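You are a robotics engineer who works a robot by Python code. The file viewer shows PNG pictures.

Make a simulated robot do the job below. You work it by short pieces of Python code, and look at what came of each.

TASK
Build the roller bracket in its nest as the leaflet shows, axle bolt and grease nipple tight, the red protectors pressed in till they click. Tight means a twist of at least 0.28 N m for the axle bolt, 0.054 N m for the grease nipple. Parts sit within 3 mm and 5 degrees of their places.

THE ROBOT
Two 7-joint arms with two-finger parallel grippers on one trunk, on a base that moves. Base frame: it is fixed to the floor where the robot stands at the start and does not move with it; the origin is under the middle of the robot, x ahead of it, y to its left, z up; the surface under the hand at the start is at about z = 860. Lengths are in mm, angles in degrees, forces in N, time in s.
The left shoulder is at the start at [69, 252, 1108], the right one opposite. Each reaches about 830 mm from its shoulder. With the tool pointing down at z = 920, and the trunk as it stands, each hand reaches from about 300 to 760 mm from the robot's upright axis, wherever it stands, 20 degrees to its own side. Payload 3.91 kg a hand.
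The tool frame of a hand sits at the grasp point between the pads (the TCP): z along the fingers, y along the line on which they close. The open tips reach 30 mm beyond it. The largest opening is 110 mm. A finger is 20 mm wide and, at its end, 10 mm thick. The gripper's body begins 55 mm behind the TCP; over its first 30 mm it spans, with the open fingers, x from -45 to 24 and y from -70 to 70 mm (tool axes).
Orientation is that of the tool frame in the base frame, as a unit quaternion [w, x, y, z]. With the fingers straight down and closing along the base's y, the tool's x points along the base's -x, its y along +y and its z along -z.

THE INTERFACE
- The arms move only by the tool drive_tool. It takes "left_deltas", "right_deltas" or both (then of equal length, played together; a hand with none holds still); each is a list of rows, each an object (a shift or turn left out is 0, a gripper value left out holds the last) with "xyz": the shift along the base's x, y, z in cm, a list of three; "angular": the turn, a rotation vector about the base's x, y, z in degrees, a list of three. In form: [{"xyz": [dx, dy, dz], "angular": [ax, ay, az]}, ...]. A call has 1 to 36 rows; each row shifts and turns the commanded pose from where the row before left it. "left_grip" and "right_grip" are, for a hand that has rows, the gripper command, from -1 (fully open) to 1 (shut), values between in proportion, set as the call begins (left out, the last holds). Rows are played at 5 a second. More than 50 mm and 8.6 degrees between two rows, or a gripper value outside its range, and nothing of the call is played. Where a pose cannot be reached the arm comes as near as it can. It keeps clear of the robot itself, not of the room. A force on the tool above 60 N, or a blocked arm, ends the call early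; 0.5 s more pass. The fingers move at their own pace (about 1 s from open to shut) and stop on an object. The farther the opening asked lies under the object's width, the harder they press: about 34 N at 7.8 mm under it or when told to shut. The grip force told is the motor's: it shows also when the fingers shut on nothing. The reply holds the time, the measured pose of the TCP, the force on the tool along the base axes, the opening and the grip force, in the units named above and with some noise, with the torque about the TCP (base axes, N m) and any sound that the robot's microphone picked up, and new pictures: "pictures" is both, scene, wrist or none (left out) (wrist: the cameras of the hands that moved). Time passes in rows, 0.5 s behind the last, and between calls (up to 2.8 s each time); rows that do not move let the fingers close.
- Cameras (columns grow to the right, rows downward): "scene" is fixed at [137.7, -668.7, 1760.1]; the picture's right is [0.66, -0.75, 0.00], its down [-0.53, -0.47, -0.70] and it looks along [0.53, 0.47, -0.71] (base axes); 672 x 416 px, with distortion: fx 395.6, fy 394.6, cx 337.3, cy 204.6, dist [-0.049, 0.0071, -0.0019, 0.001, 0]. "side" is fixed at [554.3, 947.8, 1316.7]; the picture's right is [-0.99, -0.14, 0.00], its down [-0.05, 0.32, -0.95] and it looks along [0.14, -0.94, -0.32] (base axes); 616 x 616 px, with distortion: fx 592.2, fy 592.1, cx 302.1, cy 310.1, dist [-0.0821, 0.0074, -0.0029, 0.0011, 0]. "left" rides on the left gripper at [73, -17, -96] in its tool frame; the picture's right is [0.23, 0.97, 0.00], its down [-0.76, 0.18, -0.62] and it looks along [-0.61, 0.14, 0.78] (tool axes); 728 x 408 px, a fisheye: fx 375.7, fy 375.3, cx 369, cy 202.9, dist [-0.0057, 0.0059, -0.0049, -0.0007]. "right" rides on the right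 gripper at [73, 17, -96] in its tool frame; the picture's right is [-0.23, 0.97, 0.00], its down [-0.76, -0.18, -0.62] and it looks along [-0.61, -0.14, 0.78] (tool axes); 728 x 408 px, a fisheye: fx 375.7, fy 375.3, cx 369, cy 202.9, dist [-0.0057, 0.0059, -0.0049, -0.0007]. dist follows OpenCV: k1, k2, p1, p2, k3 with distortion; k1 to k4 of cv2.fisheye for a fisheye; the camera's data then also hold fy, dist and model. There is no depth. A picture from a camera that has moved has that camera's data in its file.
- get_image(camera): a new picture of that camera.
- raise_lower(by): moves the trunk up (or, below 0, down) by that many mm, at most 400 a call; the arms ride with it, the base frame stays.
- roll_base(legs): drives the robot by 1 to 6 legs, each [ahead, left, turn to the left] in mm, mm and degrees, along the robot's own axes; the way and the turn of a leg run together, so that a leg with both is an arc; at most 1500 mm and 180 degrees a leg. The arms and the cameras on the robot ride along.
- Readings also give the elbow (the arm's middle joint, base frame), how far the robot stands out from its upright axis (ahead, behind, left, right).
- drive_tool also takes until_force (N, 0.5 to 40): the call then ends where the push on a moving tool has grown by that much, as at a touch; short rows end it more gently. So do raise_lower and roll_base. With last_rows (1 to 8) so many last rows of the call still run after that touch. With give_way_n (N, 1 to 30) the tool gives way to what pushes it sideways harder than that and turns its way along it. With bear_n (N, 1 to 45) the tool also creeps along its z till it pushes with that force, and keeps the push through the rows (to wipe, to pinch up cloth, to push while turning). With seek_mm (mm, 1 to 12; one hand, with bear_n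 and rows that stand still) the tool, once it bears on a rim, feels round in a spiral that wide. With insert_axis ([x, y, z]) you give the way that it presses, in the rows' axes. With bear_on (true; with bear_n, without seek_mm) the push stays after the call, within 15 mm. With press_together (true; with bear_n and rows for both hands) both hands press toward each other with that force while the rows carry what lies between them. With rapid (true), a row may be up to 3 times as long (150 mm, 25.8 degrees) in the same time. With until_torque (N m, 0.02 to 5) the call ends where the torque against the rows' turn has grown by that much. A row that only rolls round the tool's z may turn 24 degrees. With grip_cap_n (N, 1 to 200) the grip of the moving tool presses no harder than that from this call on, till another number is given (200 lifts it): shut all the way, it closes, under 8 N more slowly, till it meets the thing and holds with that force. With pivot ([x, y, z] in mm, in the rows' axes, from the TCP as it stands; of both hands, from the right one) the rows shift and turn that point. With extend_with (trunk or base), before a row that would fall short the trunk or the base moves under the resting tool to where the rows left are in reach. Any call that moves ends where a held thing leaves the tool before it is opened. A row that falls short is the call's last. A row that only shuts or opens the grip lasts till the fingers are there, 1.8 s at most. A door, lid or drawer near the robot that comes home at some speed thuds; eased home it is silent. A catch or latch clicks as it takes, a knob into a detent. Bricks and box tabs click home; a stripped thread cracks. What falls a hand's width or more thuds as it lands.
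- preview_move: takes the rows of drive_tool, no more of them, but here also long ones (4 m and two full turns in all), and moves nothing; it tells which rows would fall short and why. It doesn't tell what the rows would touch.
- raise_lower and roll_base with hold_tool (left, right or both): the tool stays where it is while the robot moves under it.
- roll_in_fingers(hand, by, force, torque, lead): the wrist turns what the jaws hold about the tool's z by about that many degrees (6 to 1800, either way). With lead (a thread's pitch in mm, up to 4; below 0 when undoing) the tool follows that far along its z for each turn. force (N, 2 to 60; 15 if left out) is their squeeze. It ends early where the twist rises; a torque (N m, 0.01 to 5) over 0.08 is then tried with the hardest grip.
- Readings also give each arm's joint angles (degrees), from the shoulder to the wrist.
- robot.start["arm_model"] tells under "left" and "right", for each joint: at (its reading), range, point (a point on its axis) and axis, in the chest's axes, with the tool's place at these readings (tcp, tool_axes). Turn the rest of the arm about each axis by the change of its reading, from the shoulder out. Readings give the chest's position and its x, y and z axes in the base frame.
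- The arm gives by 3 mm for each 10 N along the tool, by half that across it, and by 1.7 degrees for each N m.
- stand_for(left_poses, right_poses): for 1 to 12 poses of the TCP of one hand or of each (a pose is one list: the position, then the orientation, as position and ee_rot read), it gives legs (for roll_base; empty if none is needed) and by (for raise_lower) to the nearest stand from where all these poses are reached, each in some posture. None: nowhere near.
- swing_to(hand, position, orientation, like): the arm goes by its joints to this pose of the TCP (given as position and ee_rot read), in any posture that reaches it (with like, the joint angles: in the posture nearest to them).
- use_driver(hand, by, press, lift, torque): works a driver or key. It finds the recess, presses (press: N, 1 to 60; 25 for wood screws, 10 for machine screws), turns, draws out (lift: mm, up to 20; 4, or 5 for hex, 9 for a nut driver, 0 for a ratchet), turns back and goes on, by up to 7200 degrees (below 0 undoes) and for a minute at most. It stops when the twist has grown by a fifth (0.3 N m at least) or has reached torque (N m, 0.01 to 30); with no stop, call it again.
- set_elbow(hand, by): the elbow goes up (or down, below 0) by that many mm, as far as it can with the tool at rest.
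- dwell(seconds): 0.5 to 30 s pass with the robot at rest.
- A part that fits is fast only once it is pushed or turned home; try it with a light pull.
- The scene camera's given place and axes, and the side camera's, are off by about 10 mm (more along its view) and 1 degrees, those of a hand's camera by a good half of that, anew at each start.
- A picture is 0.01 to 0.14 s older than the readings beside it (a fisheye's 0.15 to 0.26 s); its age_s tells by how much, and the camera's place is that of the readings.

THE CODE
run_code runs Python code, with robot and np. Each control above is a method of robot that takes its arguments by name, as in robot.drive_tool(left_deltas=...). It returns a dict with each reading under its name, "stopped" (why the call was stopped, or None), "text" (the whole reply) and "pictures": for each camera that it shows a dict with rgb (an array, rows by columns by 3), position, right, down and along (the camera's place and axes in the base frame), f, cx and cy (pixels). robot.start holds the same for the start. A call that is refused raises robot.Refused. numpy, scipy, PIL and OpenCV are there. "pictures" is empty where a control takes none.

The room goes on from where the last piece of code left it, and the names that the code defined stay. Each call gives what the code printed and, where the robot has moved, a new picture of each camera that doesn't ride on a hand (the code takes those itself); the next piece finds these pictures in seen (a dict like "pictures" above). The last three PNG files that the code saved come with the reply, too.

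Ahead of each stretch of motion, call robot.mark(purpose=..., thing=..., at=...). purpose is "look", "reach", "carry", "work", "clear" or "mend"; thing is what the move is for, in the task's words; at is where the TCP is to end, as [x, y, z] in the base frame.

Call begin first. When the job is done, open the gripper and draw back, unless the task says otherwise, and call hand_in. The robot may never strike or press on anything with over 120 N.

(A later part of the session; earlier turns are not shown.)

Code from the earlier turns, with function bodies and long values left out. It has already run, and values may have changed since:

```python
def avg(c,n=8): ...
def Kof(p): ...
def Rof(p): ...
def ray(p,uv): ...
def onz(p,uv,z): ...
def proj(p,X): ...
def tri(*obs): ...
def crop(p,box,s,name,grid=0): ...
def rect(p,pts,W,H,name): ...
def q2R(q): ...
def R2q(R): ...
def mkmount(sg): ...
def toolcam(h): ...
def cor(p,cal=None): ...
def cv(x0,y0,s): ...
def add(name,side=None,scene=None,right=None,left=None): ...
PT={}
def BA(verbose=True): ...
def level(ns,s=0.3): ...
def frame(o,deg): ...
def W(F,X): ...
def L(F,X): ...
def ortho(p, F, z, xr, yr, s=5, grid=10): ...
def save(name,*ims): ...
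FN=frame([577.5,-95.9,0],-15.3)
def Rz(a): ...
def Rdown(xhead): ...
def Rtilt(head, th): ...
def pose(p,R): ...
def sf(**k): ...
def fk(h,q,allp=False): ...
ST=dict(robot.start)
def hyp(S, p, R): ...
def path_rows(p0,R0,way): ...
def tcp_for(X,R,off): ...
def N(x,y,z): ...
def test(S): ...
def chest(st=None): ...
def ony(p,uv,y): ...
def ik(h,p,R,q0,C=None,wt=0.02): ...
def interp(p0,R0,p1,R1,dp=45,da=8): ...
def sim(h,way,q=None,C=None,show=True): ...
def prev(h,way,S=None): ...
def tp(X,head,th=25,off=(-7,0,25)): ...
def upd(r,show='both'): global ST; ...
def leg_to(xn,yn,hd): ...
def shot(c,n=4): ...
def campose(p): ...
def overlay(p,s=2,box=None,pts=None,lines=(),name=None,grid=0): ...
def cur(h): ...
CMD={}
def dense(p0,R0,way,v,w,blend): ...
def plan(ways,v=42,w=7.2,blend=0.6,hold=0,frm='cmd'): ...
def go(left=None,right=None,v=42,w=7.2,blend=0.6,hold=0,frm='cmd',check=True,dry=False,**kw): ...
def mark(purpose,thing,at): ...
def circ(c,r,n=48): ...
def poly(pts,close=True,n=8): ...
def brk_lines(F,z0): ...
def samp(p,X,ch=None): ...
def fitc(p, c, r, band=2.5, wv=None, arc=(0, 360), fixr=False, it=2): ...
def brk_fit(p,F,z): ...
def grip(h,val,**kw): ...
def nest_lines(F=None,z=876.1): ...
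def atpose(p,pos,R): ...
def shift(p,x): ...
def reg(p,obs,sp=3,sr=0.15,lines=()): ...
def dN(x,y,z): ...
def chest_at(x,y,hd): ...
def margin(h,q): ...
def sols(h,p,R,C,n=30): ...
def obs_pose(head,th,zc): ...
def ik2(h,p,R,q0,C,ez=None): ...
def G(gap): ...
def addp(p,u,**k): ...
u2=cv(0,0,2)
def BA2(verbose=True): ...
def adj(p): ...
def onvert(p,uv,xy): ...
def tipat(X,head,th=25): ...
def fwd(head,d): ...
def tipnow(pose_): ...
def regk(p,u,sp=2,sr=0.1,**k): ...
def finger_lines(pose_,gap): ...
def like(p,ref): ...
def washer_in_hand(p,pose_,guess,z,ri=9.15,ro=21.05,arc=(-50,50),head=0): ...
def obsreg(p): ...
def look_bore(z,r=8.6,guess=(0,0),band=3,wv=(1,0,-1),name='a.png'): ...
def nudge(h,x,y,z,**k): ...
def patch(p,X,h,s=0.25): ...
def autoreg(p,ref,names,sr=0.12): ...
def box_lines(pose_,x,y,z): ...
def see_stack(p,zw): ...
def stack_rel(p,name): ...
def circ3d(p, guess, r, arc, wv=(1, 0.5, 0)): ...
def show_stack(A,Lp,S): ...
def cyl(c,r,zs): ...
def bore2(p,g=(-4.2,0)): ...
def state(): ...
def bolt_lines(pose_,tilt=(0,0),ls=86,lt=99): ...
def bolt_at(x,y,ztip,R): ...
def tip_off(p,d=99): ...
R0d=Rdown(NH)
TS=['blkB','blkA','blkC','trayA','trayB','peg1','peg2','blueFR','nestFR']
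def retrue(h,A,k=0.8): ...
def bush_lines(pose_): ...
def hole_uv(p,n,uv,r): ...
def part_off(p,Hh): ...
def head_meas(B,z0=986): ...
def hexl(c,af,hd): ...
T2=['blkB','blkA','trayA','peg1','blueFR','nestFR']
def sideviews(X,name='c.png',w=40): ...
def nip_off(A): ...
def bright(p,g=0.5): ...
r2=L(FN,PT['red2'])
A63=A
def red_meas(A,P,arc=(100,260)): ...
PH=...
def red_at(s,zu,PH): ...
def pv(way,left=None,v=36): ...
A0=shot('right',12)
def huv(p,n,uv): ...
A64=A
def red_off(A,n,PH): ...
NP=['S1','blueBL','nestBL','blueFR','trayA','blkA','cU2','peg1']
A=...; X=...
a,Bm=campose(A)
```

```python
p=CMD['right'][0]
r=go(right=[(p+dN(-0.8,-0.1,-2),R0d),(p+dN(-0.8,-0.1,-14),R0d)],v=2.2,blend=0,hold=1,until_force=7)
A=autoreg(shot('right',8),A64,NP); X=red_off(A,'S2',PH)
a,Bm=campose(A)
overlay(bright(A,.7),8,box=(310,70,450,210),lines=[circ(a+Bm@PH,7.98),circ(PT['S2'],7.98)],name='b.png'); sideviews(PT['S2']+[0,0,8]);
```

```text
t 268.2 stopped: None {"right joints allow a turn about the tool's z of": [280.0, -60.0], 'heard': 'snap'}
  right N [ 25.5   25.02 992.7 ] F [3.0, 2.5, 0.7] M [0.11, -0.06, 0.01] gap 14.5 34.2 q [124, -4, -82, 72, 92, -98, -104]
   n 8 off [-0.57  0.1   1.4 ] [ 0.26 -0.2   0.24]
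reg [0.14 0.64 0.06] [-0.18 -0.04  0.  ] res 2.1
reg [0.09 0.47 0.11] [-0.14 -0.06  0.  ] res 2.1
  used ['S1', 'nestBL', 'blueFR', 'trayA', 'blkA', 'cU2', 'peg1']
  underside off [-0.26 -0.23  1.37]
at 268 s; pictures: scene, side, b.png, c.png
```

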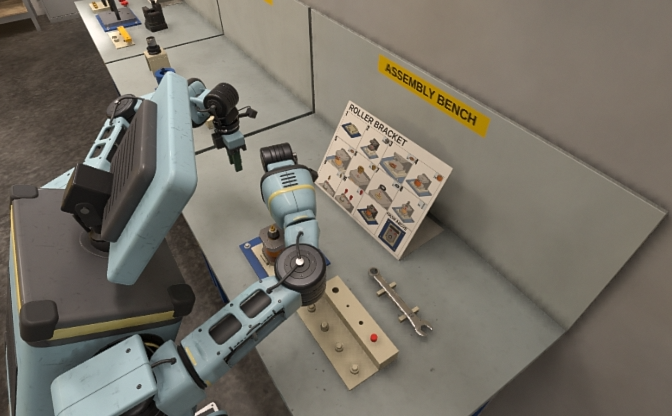

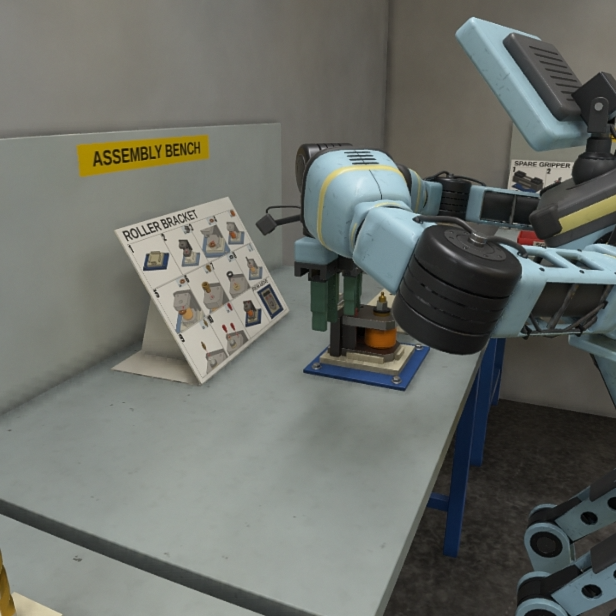

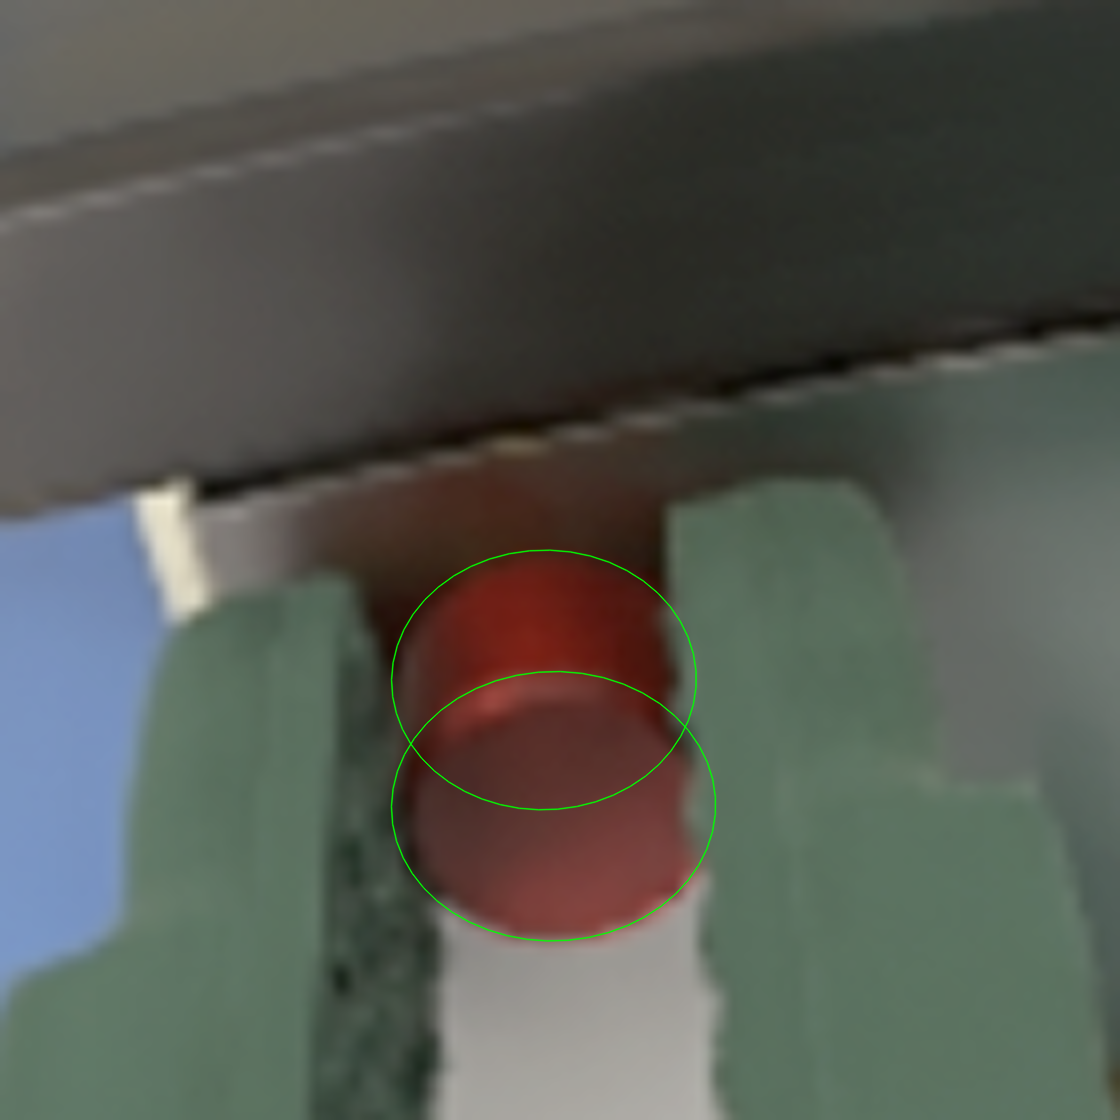

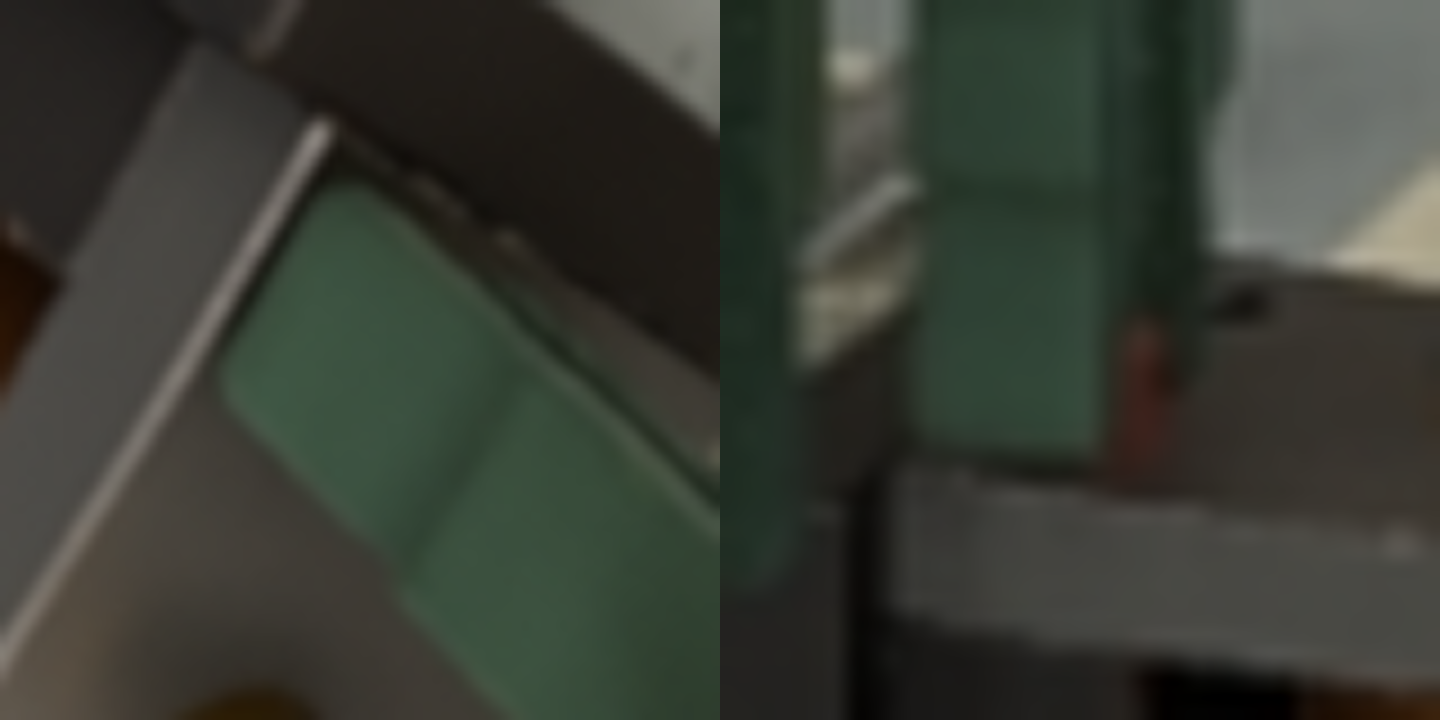

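```python
mark('work','red protector',cur('right')[0])
r=nudge('right',0.3,0.3,-3.5,v=1.5,hold=3)
A=autoreg(shot('right',8),A64,NP); X=red_off(A,'S2',PH); A65=A
r=nudge('right',0,0,4.0,v=1.5,hold=3)
for i in range(4):
    if r['right_mean force'][2]<-1.5: break
    r=nudge('right',0,0,0.7,v=1.5,hold=3)
A=autoreg(shot('right',8),A65,NP); X=red_off(A,'S2',PH)
```

```text
t 269.5 stopped: None {'left_mean force': [-0.15, 0.17, -0.04], 'right_mean force': [0.74, -0.41, 11.14], "right joints allow a turn about the tool's z of": [280.0, -60.0]}
  right N [ 25.48  25.11 992.7 ] F [1.1, -0.3, 11.5] M [0.04, -0.03, 0.0] gap 14.5 34.1 q [124, -4, -82, 71, 92, -98, -105]
   n 6 off [-0.9  -0.11  4.9 ] [ 0.14 -0.21  0.24]
reg [ 0.82  1.03 -0.66] [-0.12 -0.01 -0.04] res 2.3
reg [ 0.21  0.97 -0.74] [-0.13 -0.07  0.01] res 2.5
  used ['S1', 'nestBL', 'blueFR', 'trayA', 'blkA', 'cU2', 'peg1']
  underside off [-0.11  0.3   0.55]
t 270.8 stopped: None {'left_mean force': [0.09, 0.03, -0.04], 'right_mean force': [0.1, 0.23, 0.19], "right joints allow a turn about the tool's z of": [280.0, -60.0]}
  right N [ 25.57  25.14 992.7 ] F [0.0, -1.1, 0.4] M [0.05, -0.04, -0.01] gap 14.5 33.8 q [124, -4, -82, 71, 92, -99, -105]
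   n 6 off [-0.8  -0.08  0.9 ] [0.   0.   0.24]
t 271.7 stopped: None {'left_mean force': [-0.17, 0.05, 0.41], 'right_mean force': [1.24, -1.33, 0.25], "right joints allow a turn about the tool's z of": [280.0, -60.0]}
  right N [ 25.45  25.21 992.7 ] F [2.1, -1.4, 0.1] M [0.01, -0.09, -0.01] gap 14.5 34.3 q [124, -4, -82, 71, 92, -99, -104]
   n 4 off [-0.92 -0.01  0.2 ] [-0.08 -0.24  0.01]
t 272.6 stopped: None {'left_mean force': [-0.28, 0.04, -0.11], 'right_mean force': [0.16, -0.7, -2.53], "right joints allow a turn about the tool's z of": [280.0, -60.0]}
  right N [ 25.55  25.24 992.7 ] F [-0.8, -0.5, -2.4] M [0.03, -0.03, 0.02] gap 14.5 33.7 q [124, -4, -82, 71, 92, -99, -105]
   n 4 off [-0.83  0.02 -0.5 ] [0.   0.   0.01]
reg [ 0.54 -0.24 -0.02] [-0.04 -0.01  0.05] res 1.1
reg [ 0.44 -0.25 -0.14] [-0.05 -0.    0.08] res 0.8
  used ['S1', 'nestBL', 'blueFR', 'trayA', 'blkA', 'cU2', 'peg1']
  underside off [-0.08  0.32  0.62]
at 273 s; pictures: scene, side
```

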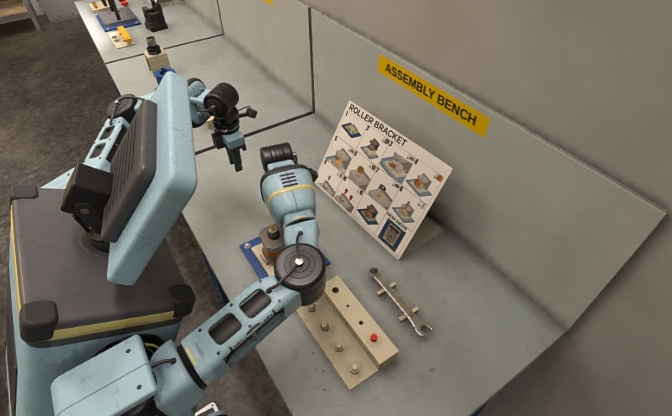

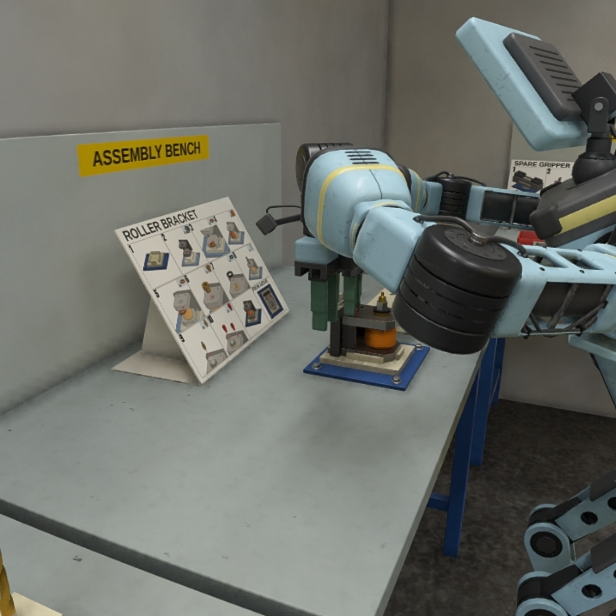

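```python
mark('clear','red protector',N(26,25,1020))
grip('right',G(30))
p0=CMD['right'][0]
mark('reach','red protector',N(r2[0],r2[1],932))
go(right=[(p0+dN(0,0,10),R0d),(p0+dN(0,0,32),R0d),(N(30,-70,1024),R0d),(N(r2[0]-2,r2[1]+25,985),R0d),(N(r2[0]-0.5,r2[1],960),R0d),(N(r2[0]-0.5,r2[1],944),R0d)],v=38,hold=4)
A=autoreg(shot('right',8),A63,TS); A66=A
c,t=red_meas(A,PT['red2'])
overlay(A,2,pts=TS,lines=[circ(c,7.98)],name='a.png'); sideviews(PT['S2']+[0,0,8]);
```

```text
t 273.4 stopped: None {'left_mean force': [0.03, -0.28, -0.22], 'right_mean force': [-0.26, 0.14, -0.95], "right joints allow a turn about the tool's z of": [280.0, -60.0]}
  right N [ 25.38  23.95 993.  ] F [-0.8, 0.6, 0.2] M [0.0, 0.01, 0.01] gap 30.6 0.1 q [124, -4, -82, 71, 92, -99, -105]
t 277.1 stopped: None {'left_mean force': [-0.07, 0.32, -0.17], 'right_mean force': [-0.08, 0.07, 0.16], "right joints allow a turn about the tool's z of": [300.0, -30.0]}
  right N [  42.52 -362.74  944.  ] F [-0.5, 0.9, 0.2] M [-0.02, -0.02, 0.03] gap 30.6 0.0 q [116, 53, -81, 101, 89, -97, -133]
   n 18 off [ 0.7  -2.16  0.  ] [0.   0.   0.01]
reg [ 1.11 -0.27 -1.95] [ 0.01 -0.05 -0.  ] res 0.9
reg [ 1.15 -0.19 -2.09] [ 0.02 -0.03  0.  ] res 0.8
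  used ['blkB', 'blkA', 'trayA', 'peg1', 'blueFR', 'nestFR']
  red [  41.86 -360.19  909.25] (7.98, 0.09, 40) tcp [  43.73 -361.67  943.67] in tool [-1.94 -1.45 34.42]
at 277 s; pictures: scene, side, a.png, c.png
```

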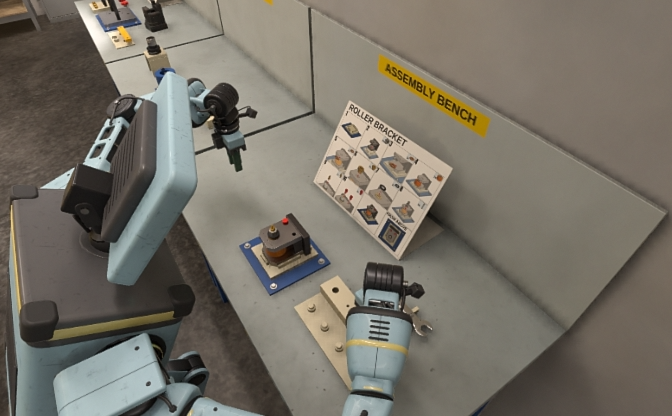

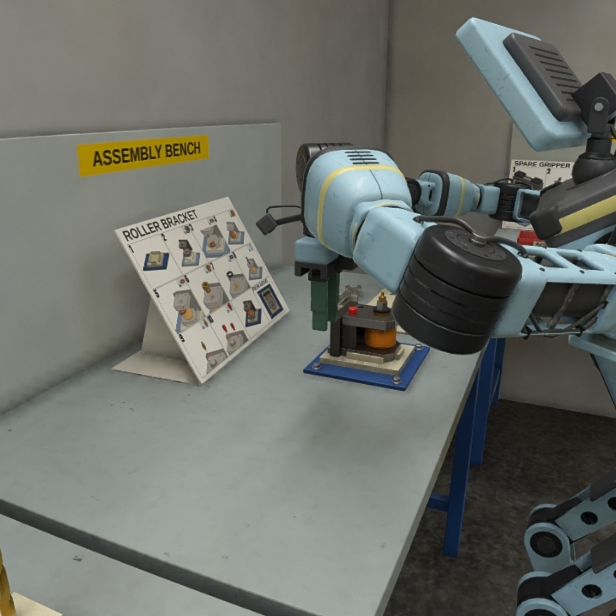

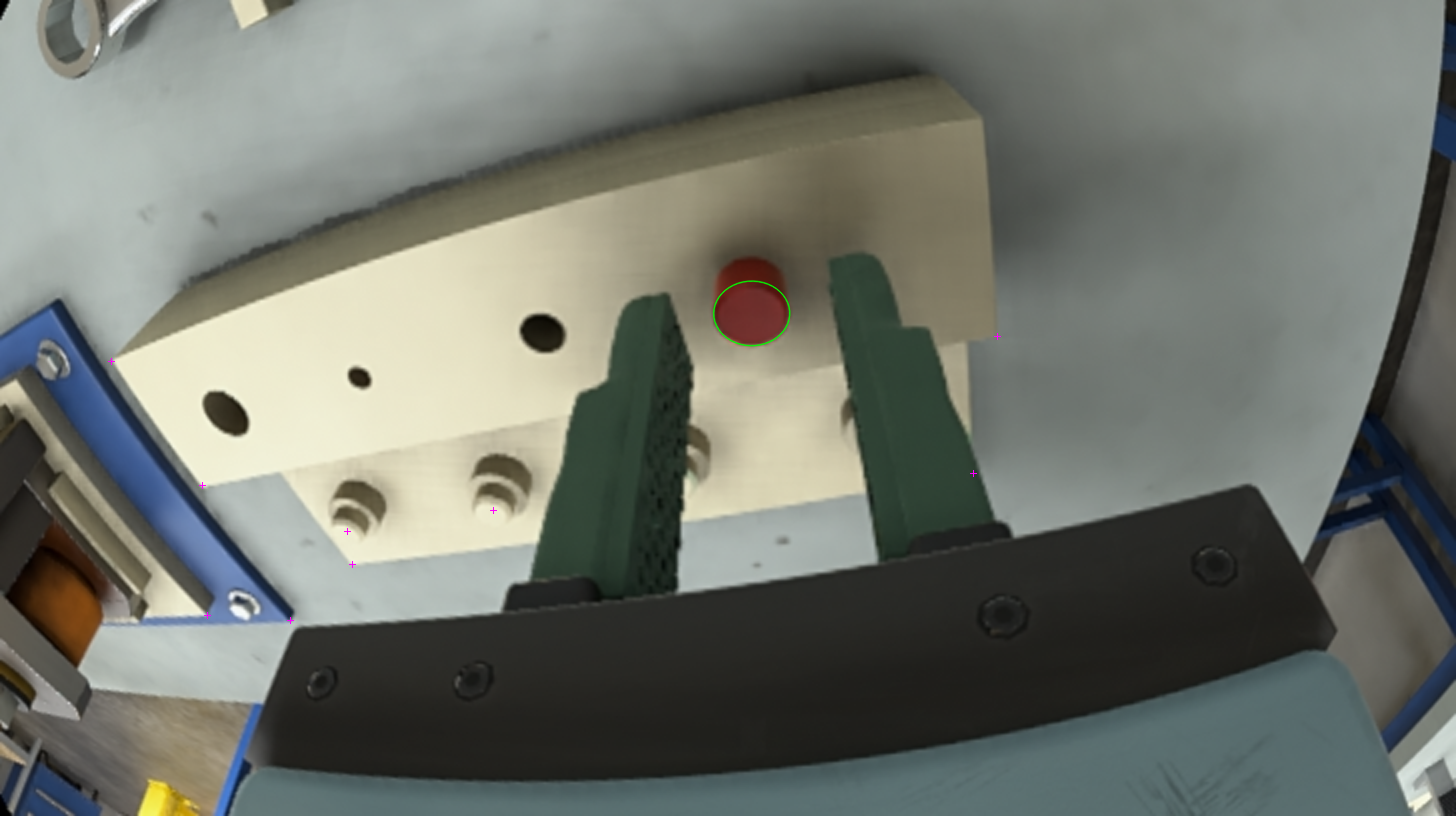

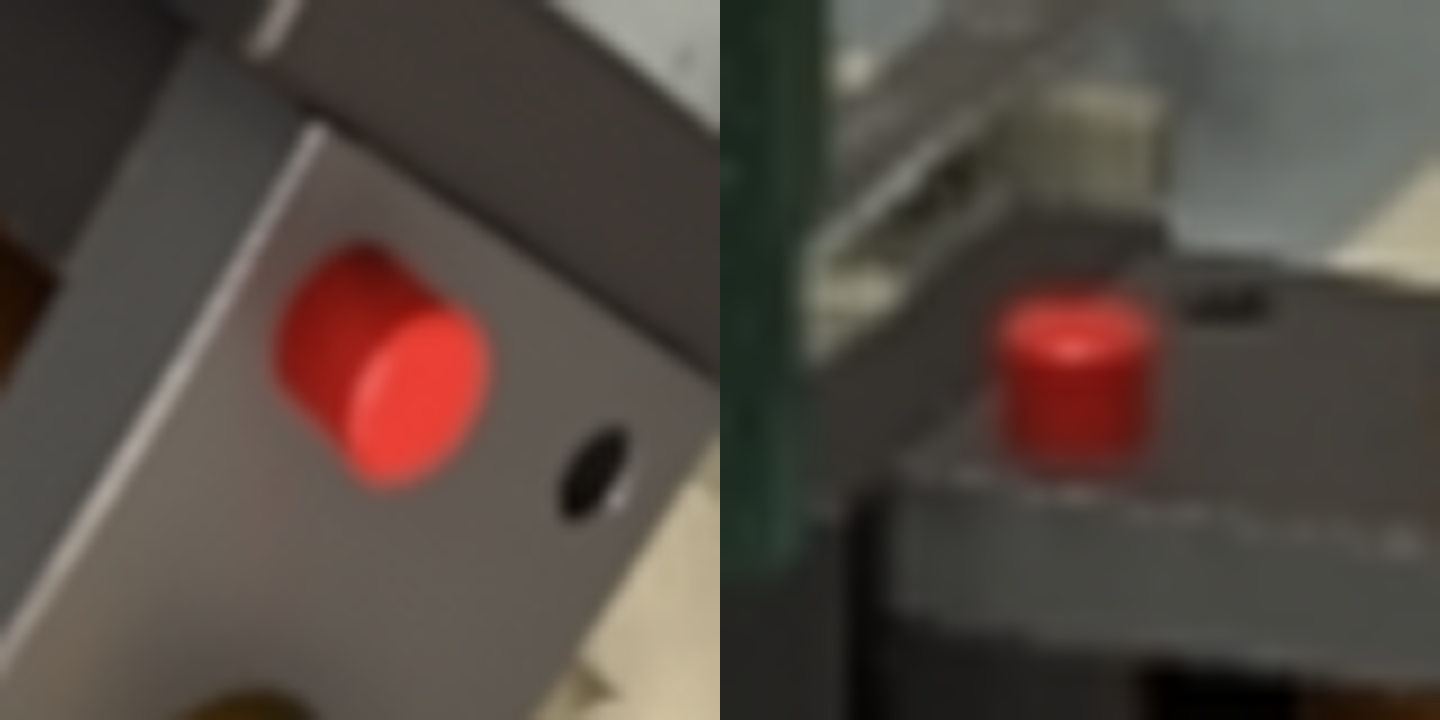

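```python
nudge('right',-0.6,1.1,-12,v=4,hold=3)
A=autoreg(shot('right',8),A66,T2+['blkC']); c,t=red_meas(A,c)
if abs(t[1])<1.6 and abs(t[0])<3 and 20.5<t[2]<24.5:
    grip('right',1)
    A=autoreg(shot('right',8),A66,T2+['blkC']); c,PH=red_meas(A,c,(130,230))
    if 13.5<ST['right_finger_gap']<16.5:
        s1=L(FN,PT['S1'])
        mark('carry','red protector',red_at(s1,957.8,PH)[0])
        p0=CMD['right'][0]; sa=s1+[-0.5,-0.5,0]
        go(right=[(p0+dN(0,0,18),R0d),(p0+dN(0,2,60),R0d),(N(34,-170,1020),R0d),(N(27,-40,1026),R0d),red_at(sa,984,PH),red_at(sa,974.5,PH)],v=36,hold=5)
        A=autoreg(shot('right',8),A64,['blueBL','nestBL','blueFR','trayA','blkA','cU2','peg1']); A67=A; red_off(A,'S1',PH); a,Bm=campose(A)
        overlay(A,2,pts=list(PT),lines=[circ(a+Bm@PH,7.98),circ(PT['S2'],7.98),circ(PT['S2']+[0,0,10.3],7.98)],name='a.png')
        overlay(bright(A,.7),8,box=(310,70,450,210),lines=[circ(a+Bm@PH,7.98),circ(PT['S1'],5.2)],name='b.png'); sideviews(PT['S1']+[0,0,8]);
```

```text
t 278.6 stopped: None {'left_mean force': [-0.11, 0.28, -0.24], 'right_mean force': [0.04, 0.2, -0.05], "right joints allow a turn about the tool's z of": [300.0, -40.0]}
  right N [  39.35 -360.6   933.2 ] F [0.5, 0.0, 1.8] M [0.0, -0.05, -0.01] gap 30.6 0.1 q [115, 54, -81, 102, 88, -96, -133]
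   n 7 off [-1.87 -1.12  1.2 ] [0.   0.   0.01]
reg [ 1.06 -0.66 -0.98] [ 0.03 -0.01  0.12] res 1.1
reg [ 1.07 -0.65 -0.94] [0.03 0.   0.12] res 1.3
  used ['blkB', 'blkA', 'trayA', 'peg1', 'blueFR', 'nestFR', 'blkC']
  red [  41.39 -360.43  909.25] (7.98, 0.1, 40) tcp [  41.43 -360.81  932.48] in tool [-0.06 -0.37 23.23]
t 279.6 stopped: None {'left_mean force': [0.28, 0.05, -0.14], 'right_mean force': [0.31, 0.08, 0.26], "right joints allow a turn about the tool's z of": [300.0, -40.0]}
  right N [  39.25 -360.62  933.2 ] F [-0.3, 0.4, 0.1] M [0.0, 0.02, 0.04] gap 14.7 33.8 q [115, 54, -81, 102, 88, -96, -133]
reg [ 1.03 -0.49 -1.24] [ 0.06 -0.    0.14] res 1.6
reg [ 1.12 -0.44 -1.29] [ 0.07 -0.    0.17] res 1.4
  used ['blkB', 'blkA', 'trayA', 'peg1', 'blueFR', 'nestFR', 'blkC']
  red [  41.6  -360.47  909.25] (7.98, 0.06, 25) tcp [  41.46 -360.58  932.23] in tool [ 0.12 -0.1  22.98]
t 283.5 stopped: None {'left_mean force': [-0.16, 0.06, -0.04], 'right_mean force': [0.18, -0.08, -0.07], "right joints allow a turn about the tool's z of": [280.0, -60.0]}
  right N [  24.92  -24.39 1007.2 ] F [-0.7, 0.2, -0.5] M [0.01, -0.01, 0.0] gap 14.7 34.4 q [126, 5, -84, 80, 96, -98, -104]
   n 19 off [ 0.54 -0.42 -0.58] [0.   0.   0.01]
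reg [-0.3   0.3  -0.44] [-0.06 -0.08 -0.  ] res 3.4
reg [-0.28  0.33 -0.17] [-0.06 -0.1  -0.01] res 3.3
  used ['nestBL', 'blueFR', 'trayA', 'blkA', 'peg1']
  underside off [-0.33 -0.97 17.63]
at 284 s; pictures: scene, side, a.png, b.png, c.png
```

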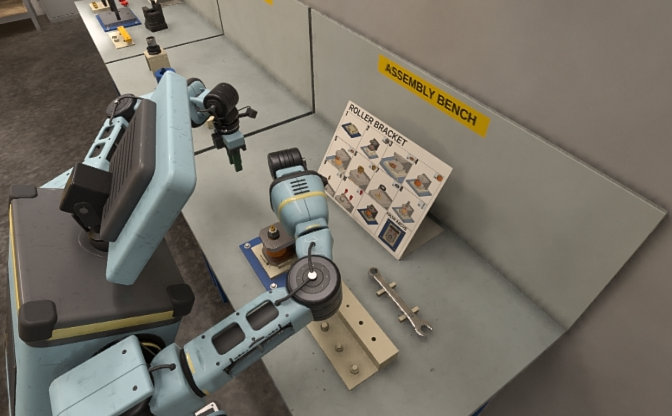

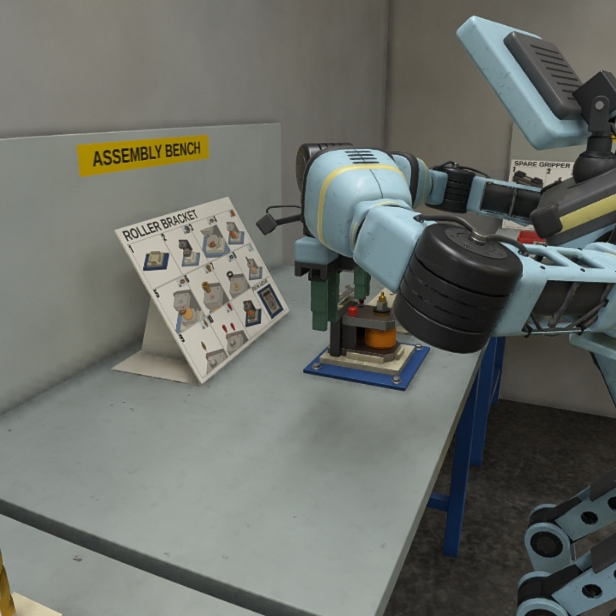

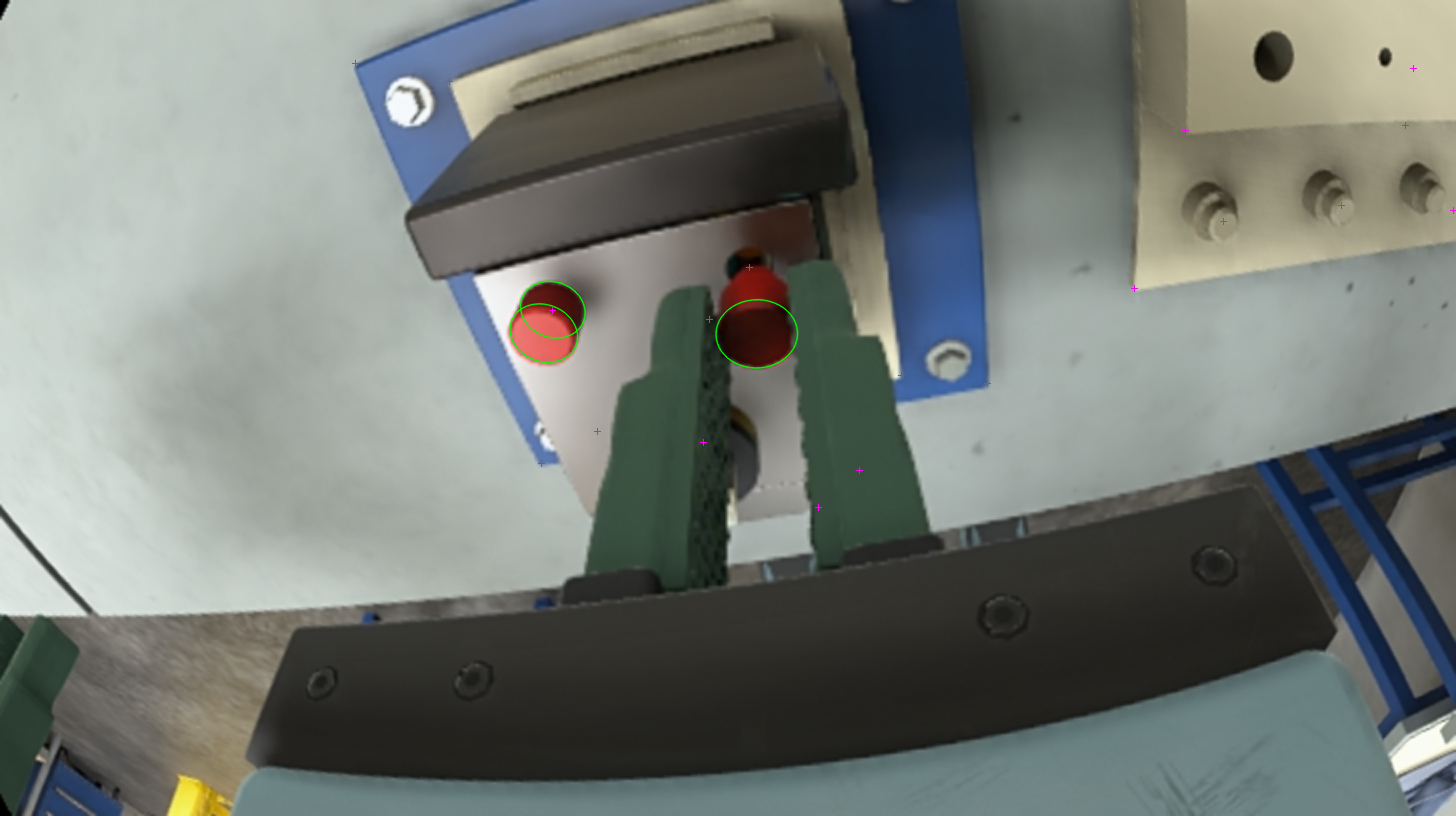

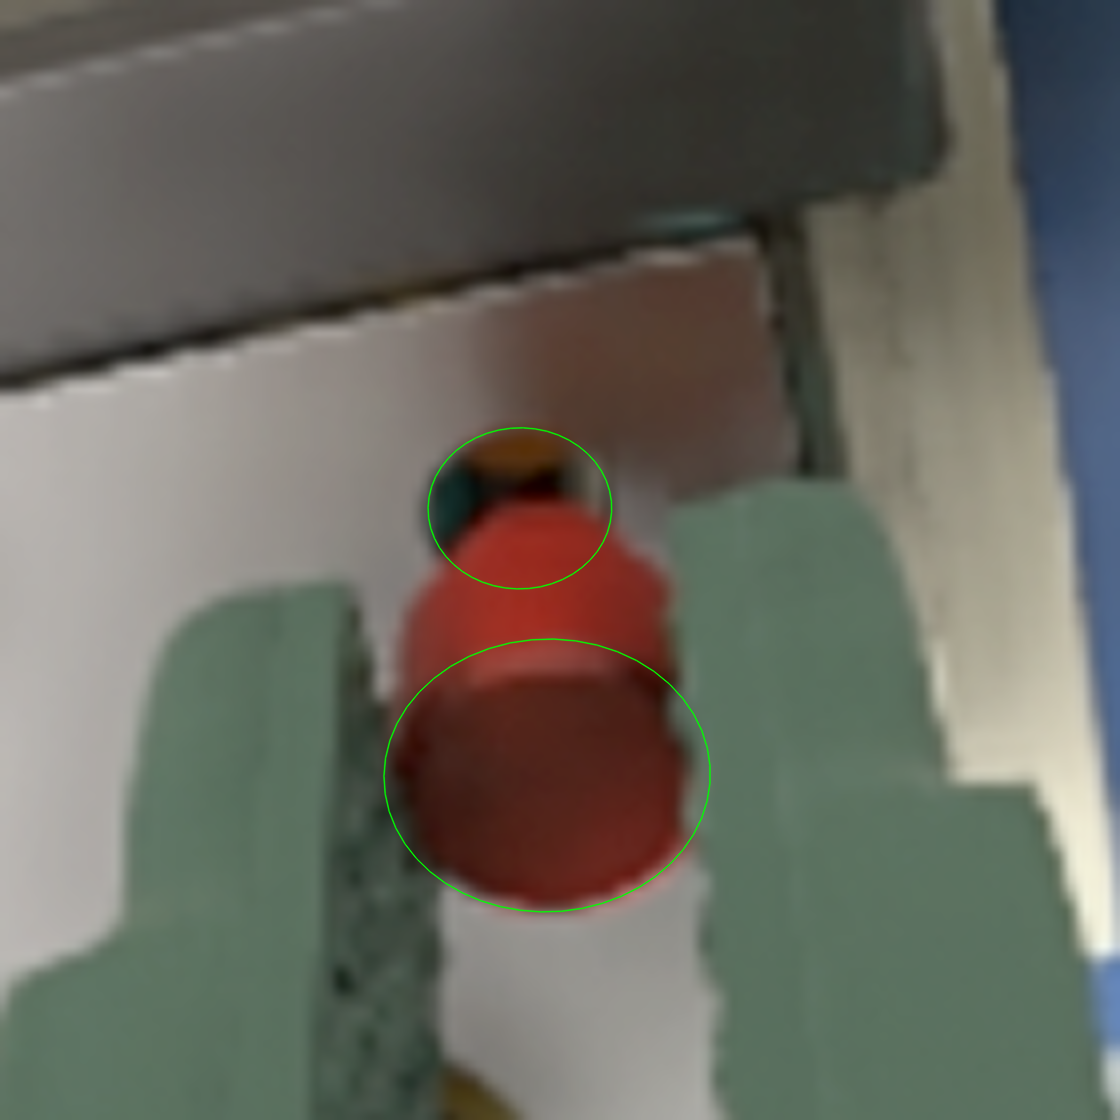

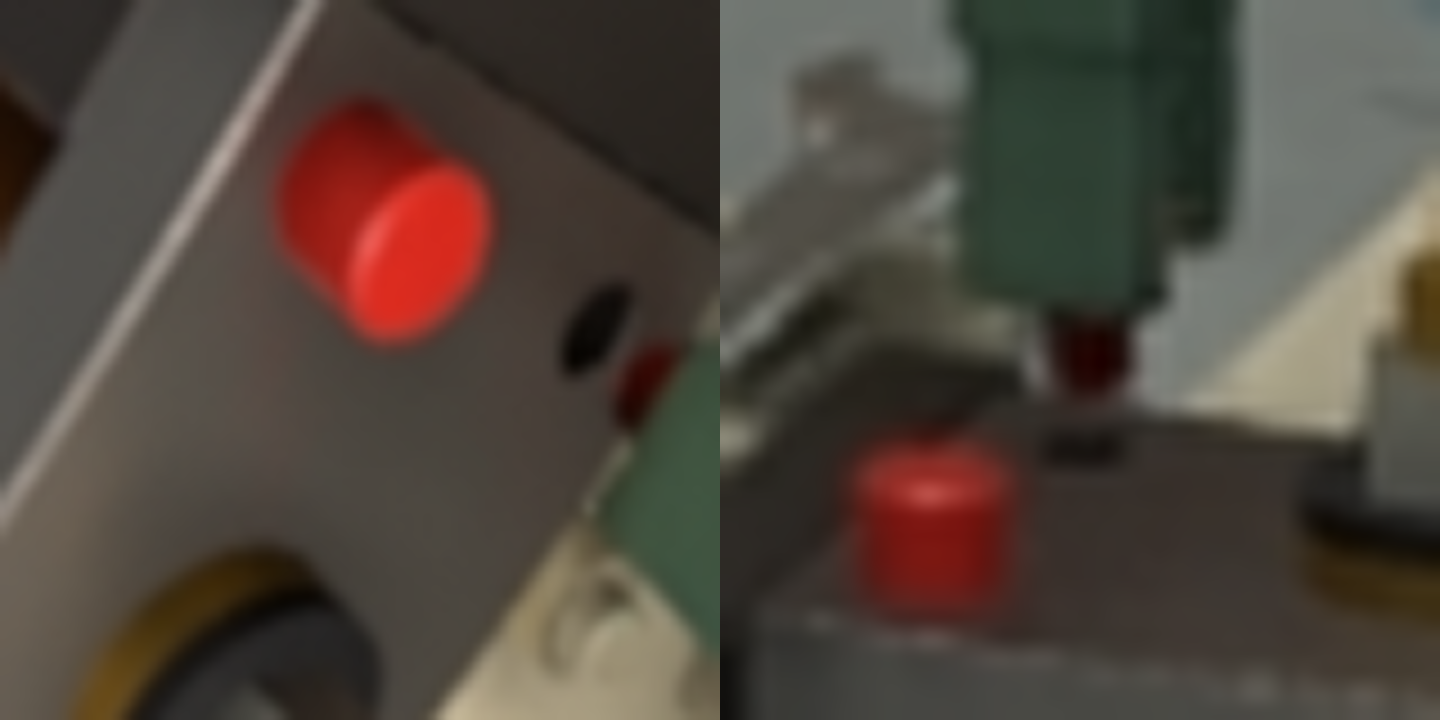

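```python
NQ=['blueBL','nestBL','blueFR','trayA','blkA','peg1','nestFR']
nudge('right',0.4,0.8,-4.3,v=2.5,hold=4)
A=autoreg(shot('right',8),A67,NQ); X=red_off(A,'S1',PH)+[-0.15,-0.2,0]
if np.hypot(X[0],X[1])<1.2:
    p=CMD['right'][0]; d=dN(-0.8*X[0],-0.8*X[1],0)
    r=go(right=[(p+d+dN(0,0,-2),R0d),(p+d+dN(0,0,-X[2]-1),R0d)],v=2.2,blend=0,hold=1,until_force=9)
    A=autoreg(shot('right',8),A67,NQ); X=red_off(A,'S1',PH)
a,Bm=campose(A)
overlay(bright(A,.7),8,box=(310,70,450,210),lines=[circ(a+Bm@PH,7.98),circ(PT['S1'],5.2)],name='b.png'); sideviews(PT['S1']+[0,0,8]);
```

```text
t 284.8 stopped: None {'left_mean force': [0.19, 0.12, -0.13], 'right_mean force': [-0.1, -0.16, 0.04], "right joints allow a turn about the tool's z of": [280.0, -60.0]}
  right N [  24.87  -23.47 1004.1 ] F [0.3, 0.5, -0.8] M [0.0, 0.0, 0.01] gap 14.7 34.0 q [126, 4, -84, 80, 95, -98, -104]
   n 6 off [ 0.09 -0.3   0.62] [0.   0.   0.01]
reg [ 1.12 -1.35 -1.05] [-0.01 -0.06 -0.02] res 1.5
reg [ 1.16 -1.36 -1.21] [-0.01 -0.04 -0.03] res 1.4
  used ['blueBL', 'nestBL', 'blueFR', 'trayA', 'blkA', 'peg1', 'nestFR']
  underside off [ 0.79 -0.29 12.79]
t 286.6 stopped: None {"right joints allow a turn about the tool's z of": [280.0, -60.0], 'heard': 'snap'}
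  right N [ 23.12 -23.12 991.5 ] F [2.2, -1.4, 4.6] M [0.02, -0.06, 0.02] gap 14.7 33.9 q [125, 5, -84, 81, 94, -97, -103]
   n 8 off [-1.15 -0.35  1.8 ] [-0.08 -0.24  0.24]
reg [ 0.08 -0.07  1.  ] [ 0.05 -0.    0.01] res 2.5
reg [-0.01 -0.07  1.06] [ 0.04 -0.01  0.04] res 2.2
  used ['blueBL', 'nestBL', 'blueFR', 'trayA', 'blkA', 'peg1', 'nestFR']
  underside off [-0.23 -0.35  2.  ]
at 287 s; pictures: scene, side, b.png, c.png
```

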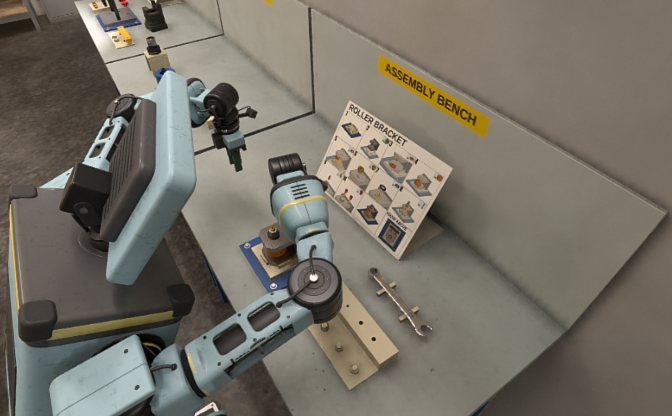

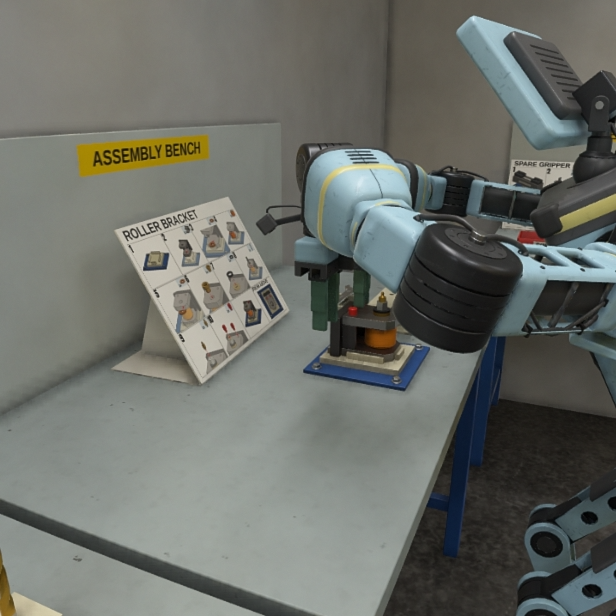

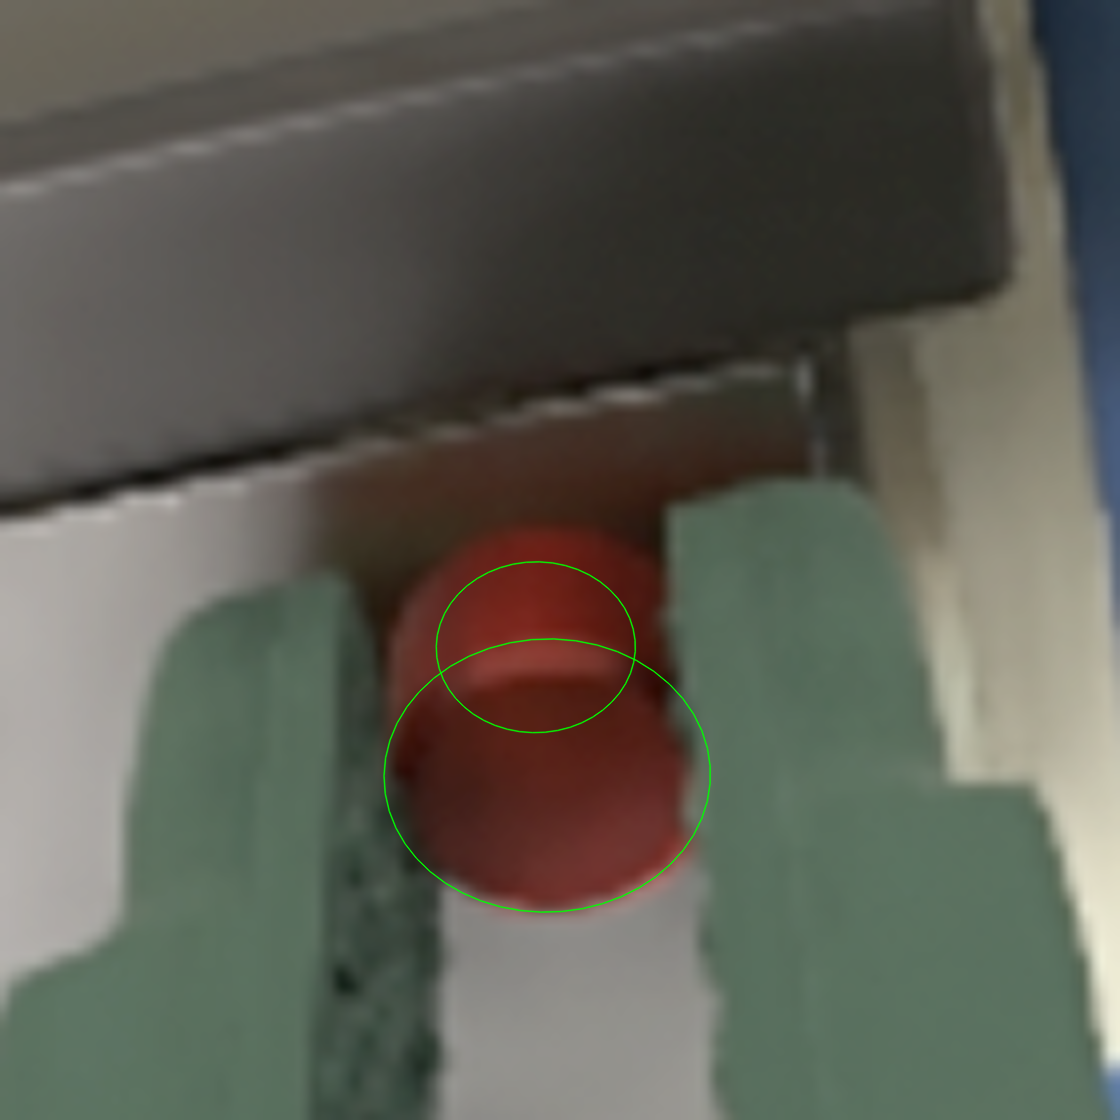

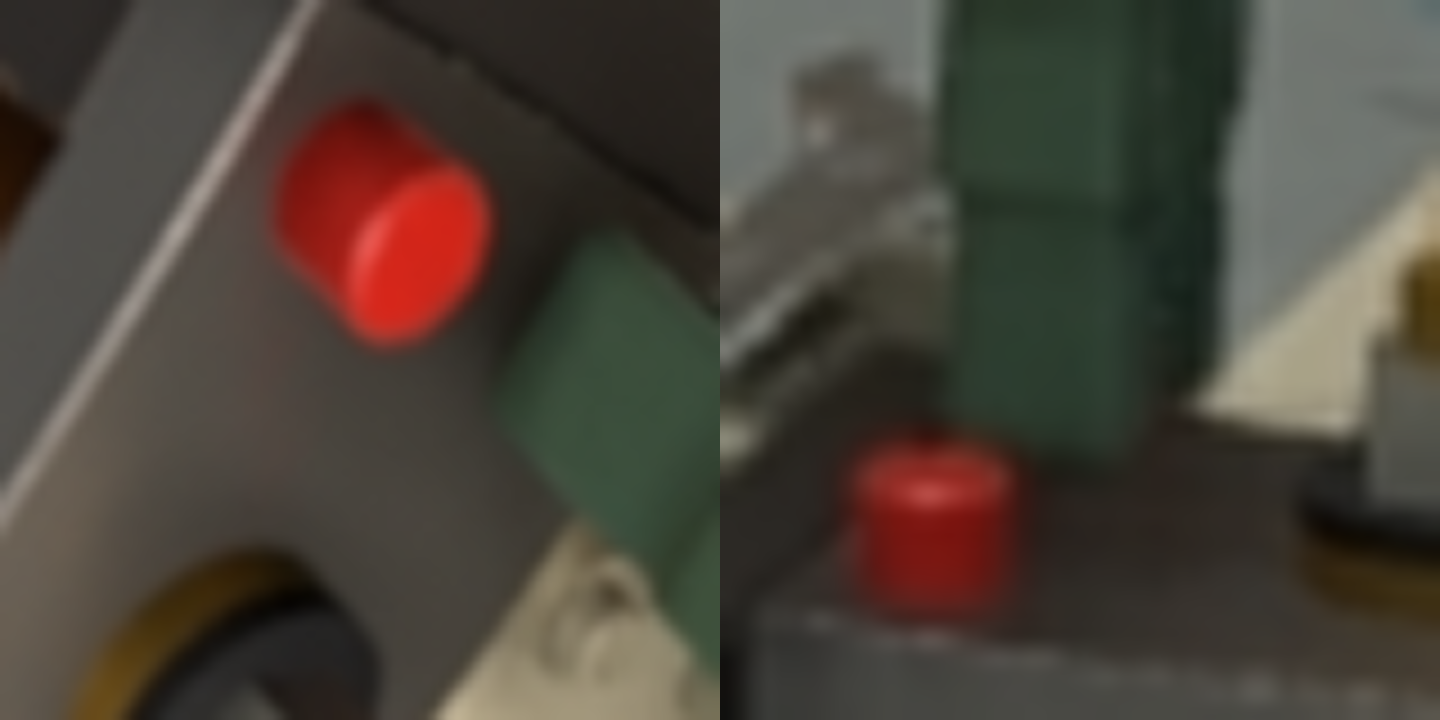

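```python
mark('work','red protector',cur('right')[0])
r=nudge('right',0.3,0,-2.6,v=1.5,hold=3); f0=r['right_mean force'][2]
A=autoreg(shot('right',8),A67,NQ); X=red_off(A,'S1',PH); A68=A
r=nudge('right',0,0,5.4+0.3*(f0-11.1),v=1.5,hold=3)
for i in range(3):
    if r['right_mean force'][2]<-1.5: break
    r=nudge('right',0,0,0.6,v=1.5,hold=3)
A=autoreg(shot('right',8),A68,NQ); X=red_off(A,'S1',PH)
```

```text
t 287.7 stopped: None {'left_mean force': [-0.32, -0.54, -0.39], 'right_mean force': [2.4, 0.92, 10.34], "right joints allow a turn about the tool's z of": [280.0, -60.0]}
  right N [ 23.05 -23.24 991.5 ] F [1.8, 0.1, 10.0] M [0.05, -0.04, 0.01] gap 14.7 34.1 q [125, 5, -84, 81, 94, -97, -104]
   n 5 off [-1.52 -0.47  4.4 ] [ 0.27 -0.31  0.13]
reg [ 0.11  0.91 -0.23] [ 0.01  0.   -0.02] res 0.4
reg [ 0.25  0.97 -0.24] [ 0.01  0.01 -0.01] res 0.3
  used ['blueBL', 'nestBL', 'blueFR', 'trayA', 'blkA', 'peg1']
  underside off [0.21 0.17 1.52]
t 289.2 stopped: None {'left_mean force': [0.28, -0.11, 0.43], 'right_mean force': [0.33, -0.28, -0.27], "right joints allow a turn about the tool's z of": [280.0, -60.0]}
  right N [ 23.22 -23.09 991.5 ] F [0.0, 0.2, -0.4] M [0.03, -0.06, 0.0] gap 14.7 34.6 q [125, 5, -84, 81, 94, -97, -104]
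   n 7 off [-1.35 -0.32 -0.77] [ 0.02 -0.11  0.13]
t 290.1 stopped: None {'left_mean force': [0.02, 0.04, 0.06], 'right_mean force': [1.57, -1.77, -0.09], "right joints allow a turn about the tool's z of": [280.0, -60.0]}
  right N [ 23.09 -23.02 991.5 ] F [1.8, -2.5, -0.3] M [-0.02, -0.06, -0.01] gap 14.7 33.8 q [125, 5, -84, 81, 94, -97, -103]
   n 4 off [-1.47 -0.25 -1.37] [-0.1  -0.13  0.13]
t 291.0 stopped: None {'left_mean force': [0.32, 0.23, 0.1], 'right_mean force': [1.62, -1.74, -1.87], "right joints allow a turn about the tool's z of": [280.0, -70.0]}
  right N [ 23.09 -23.02 991.5 ] F [1.5, -1.8, -1.4] M [-0.01, -0.05, 0.0] gap 14.7 33.7 q [125, 5, -84, 81, 94, -97, -103]
   n 4 off [-1.47 -0.25 -1.97] [-0.1  -0.13  0.13]
reg [ 0.4   0.34 -0.18] [ 0.    0.04 -0.08] res 0.7
reg [ 0.38  0.36 -0.25] [-0.    0.04 -0.08] res 1.1
  used ['blueBL', 'nestBL', 'blueFR', 'trayA', 'blkA', 'peg1', 'nestFR']
  underside off [0.17 0.   1.59]
at 291 s; pictures: scene, side
```

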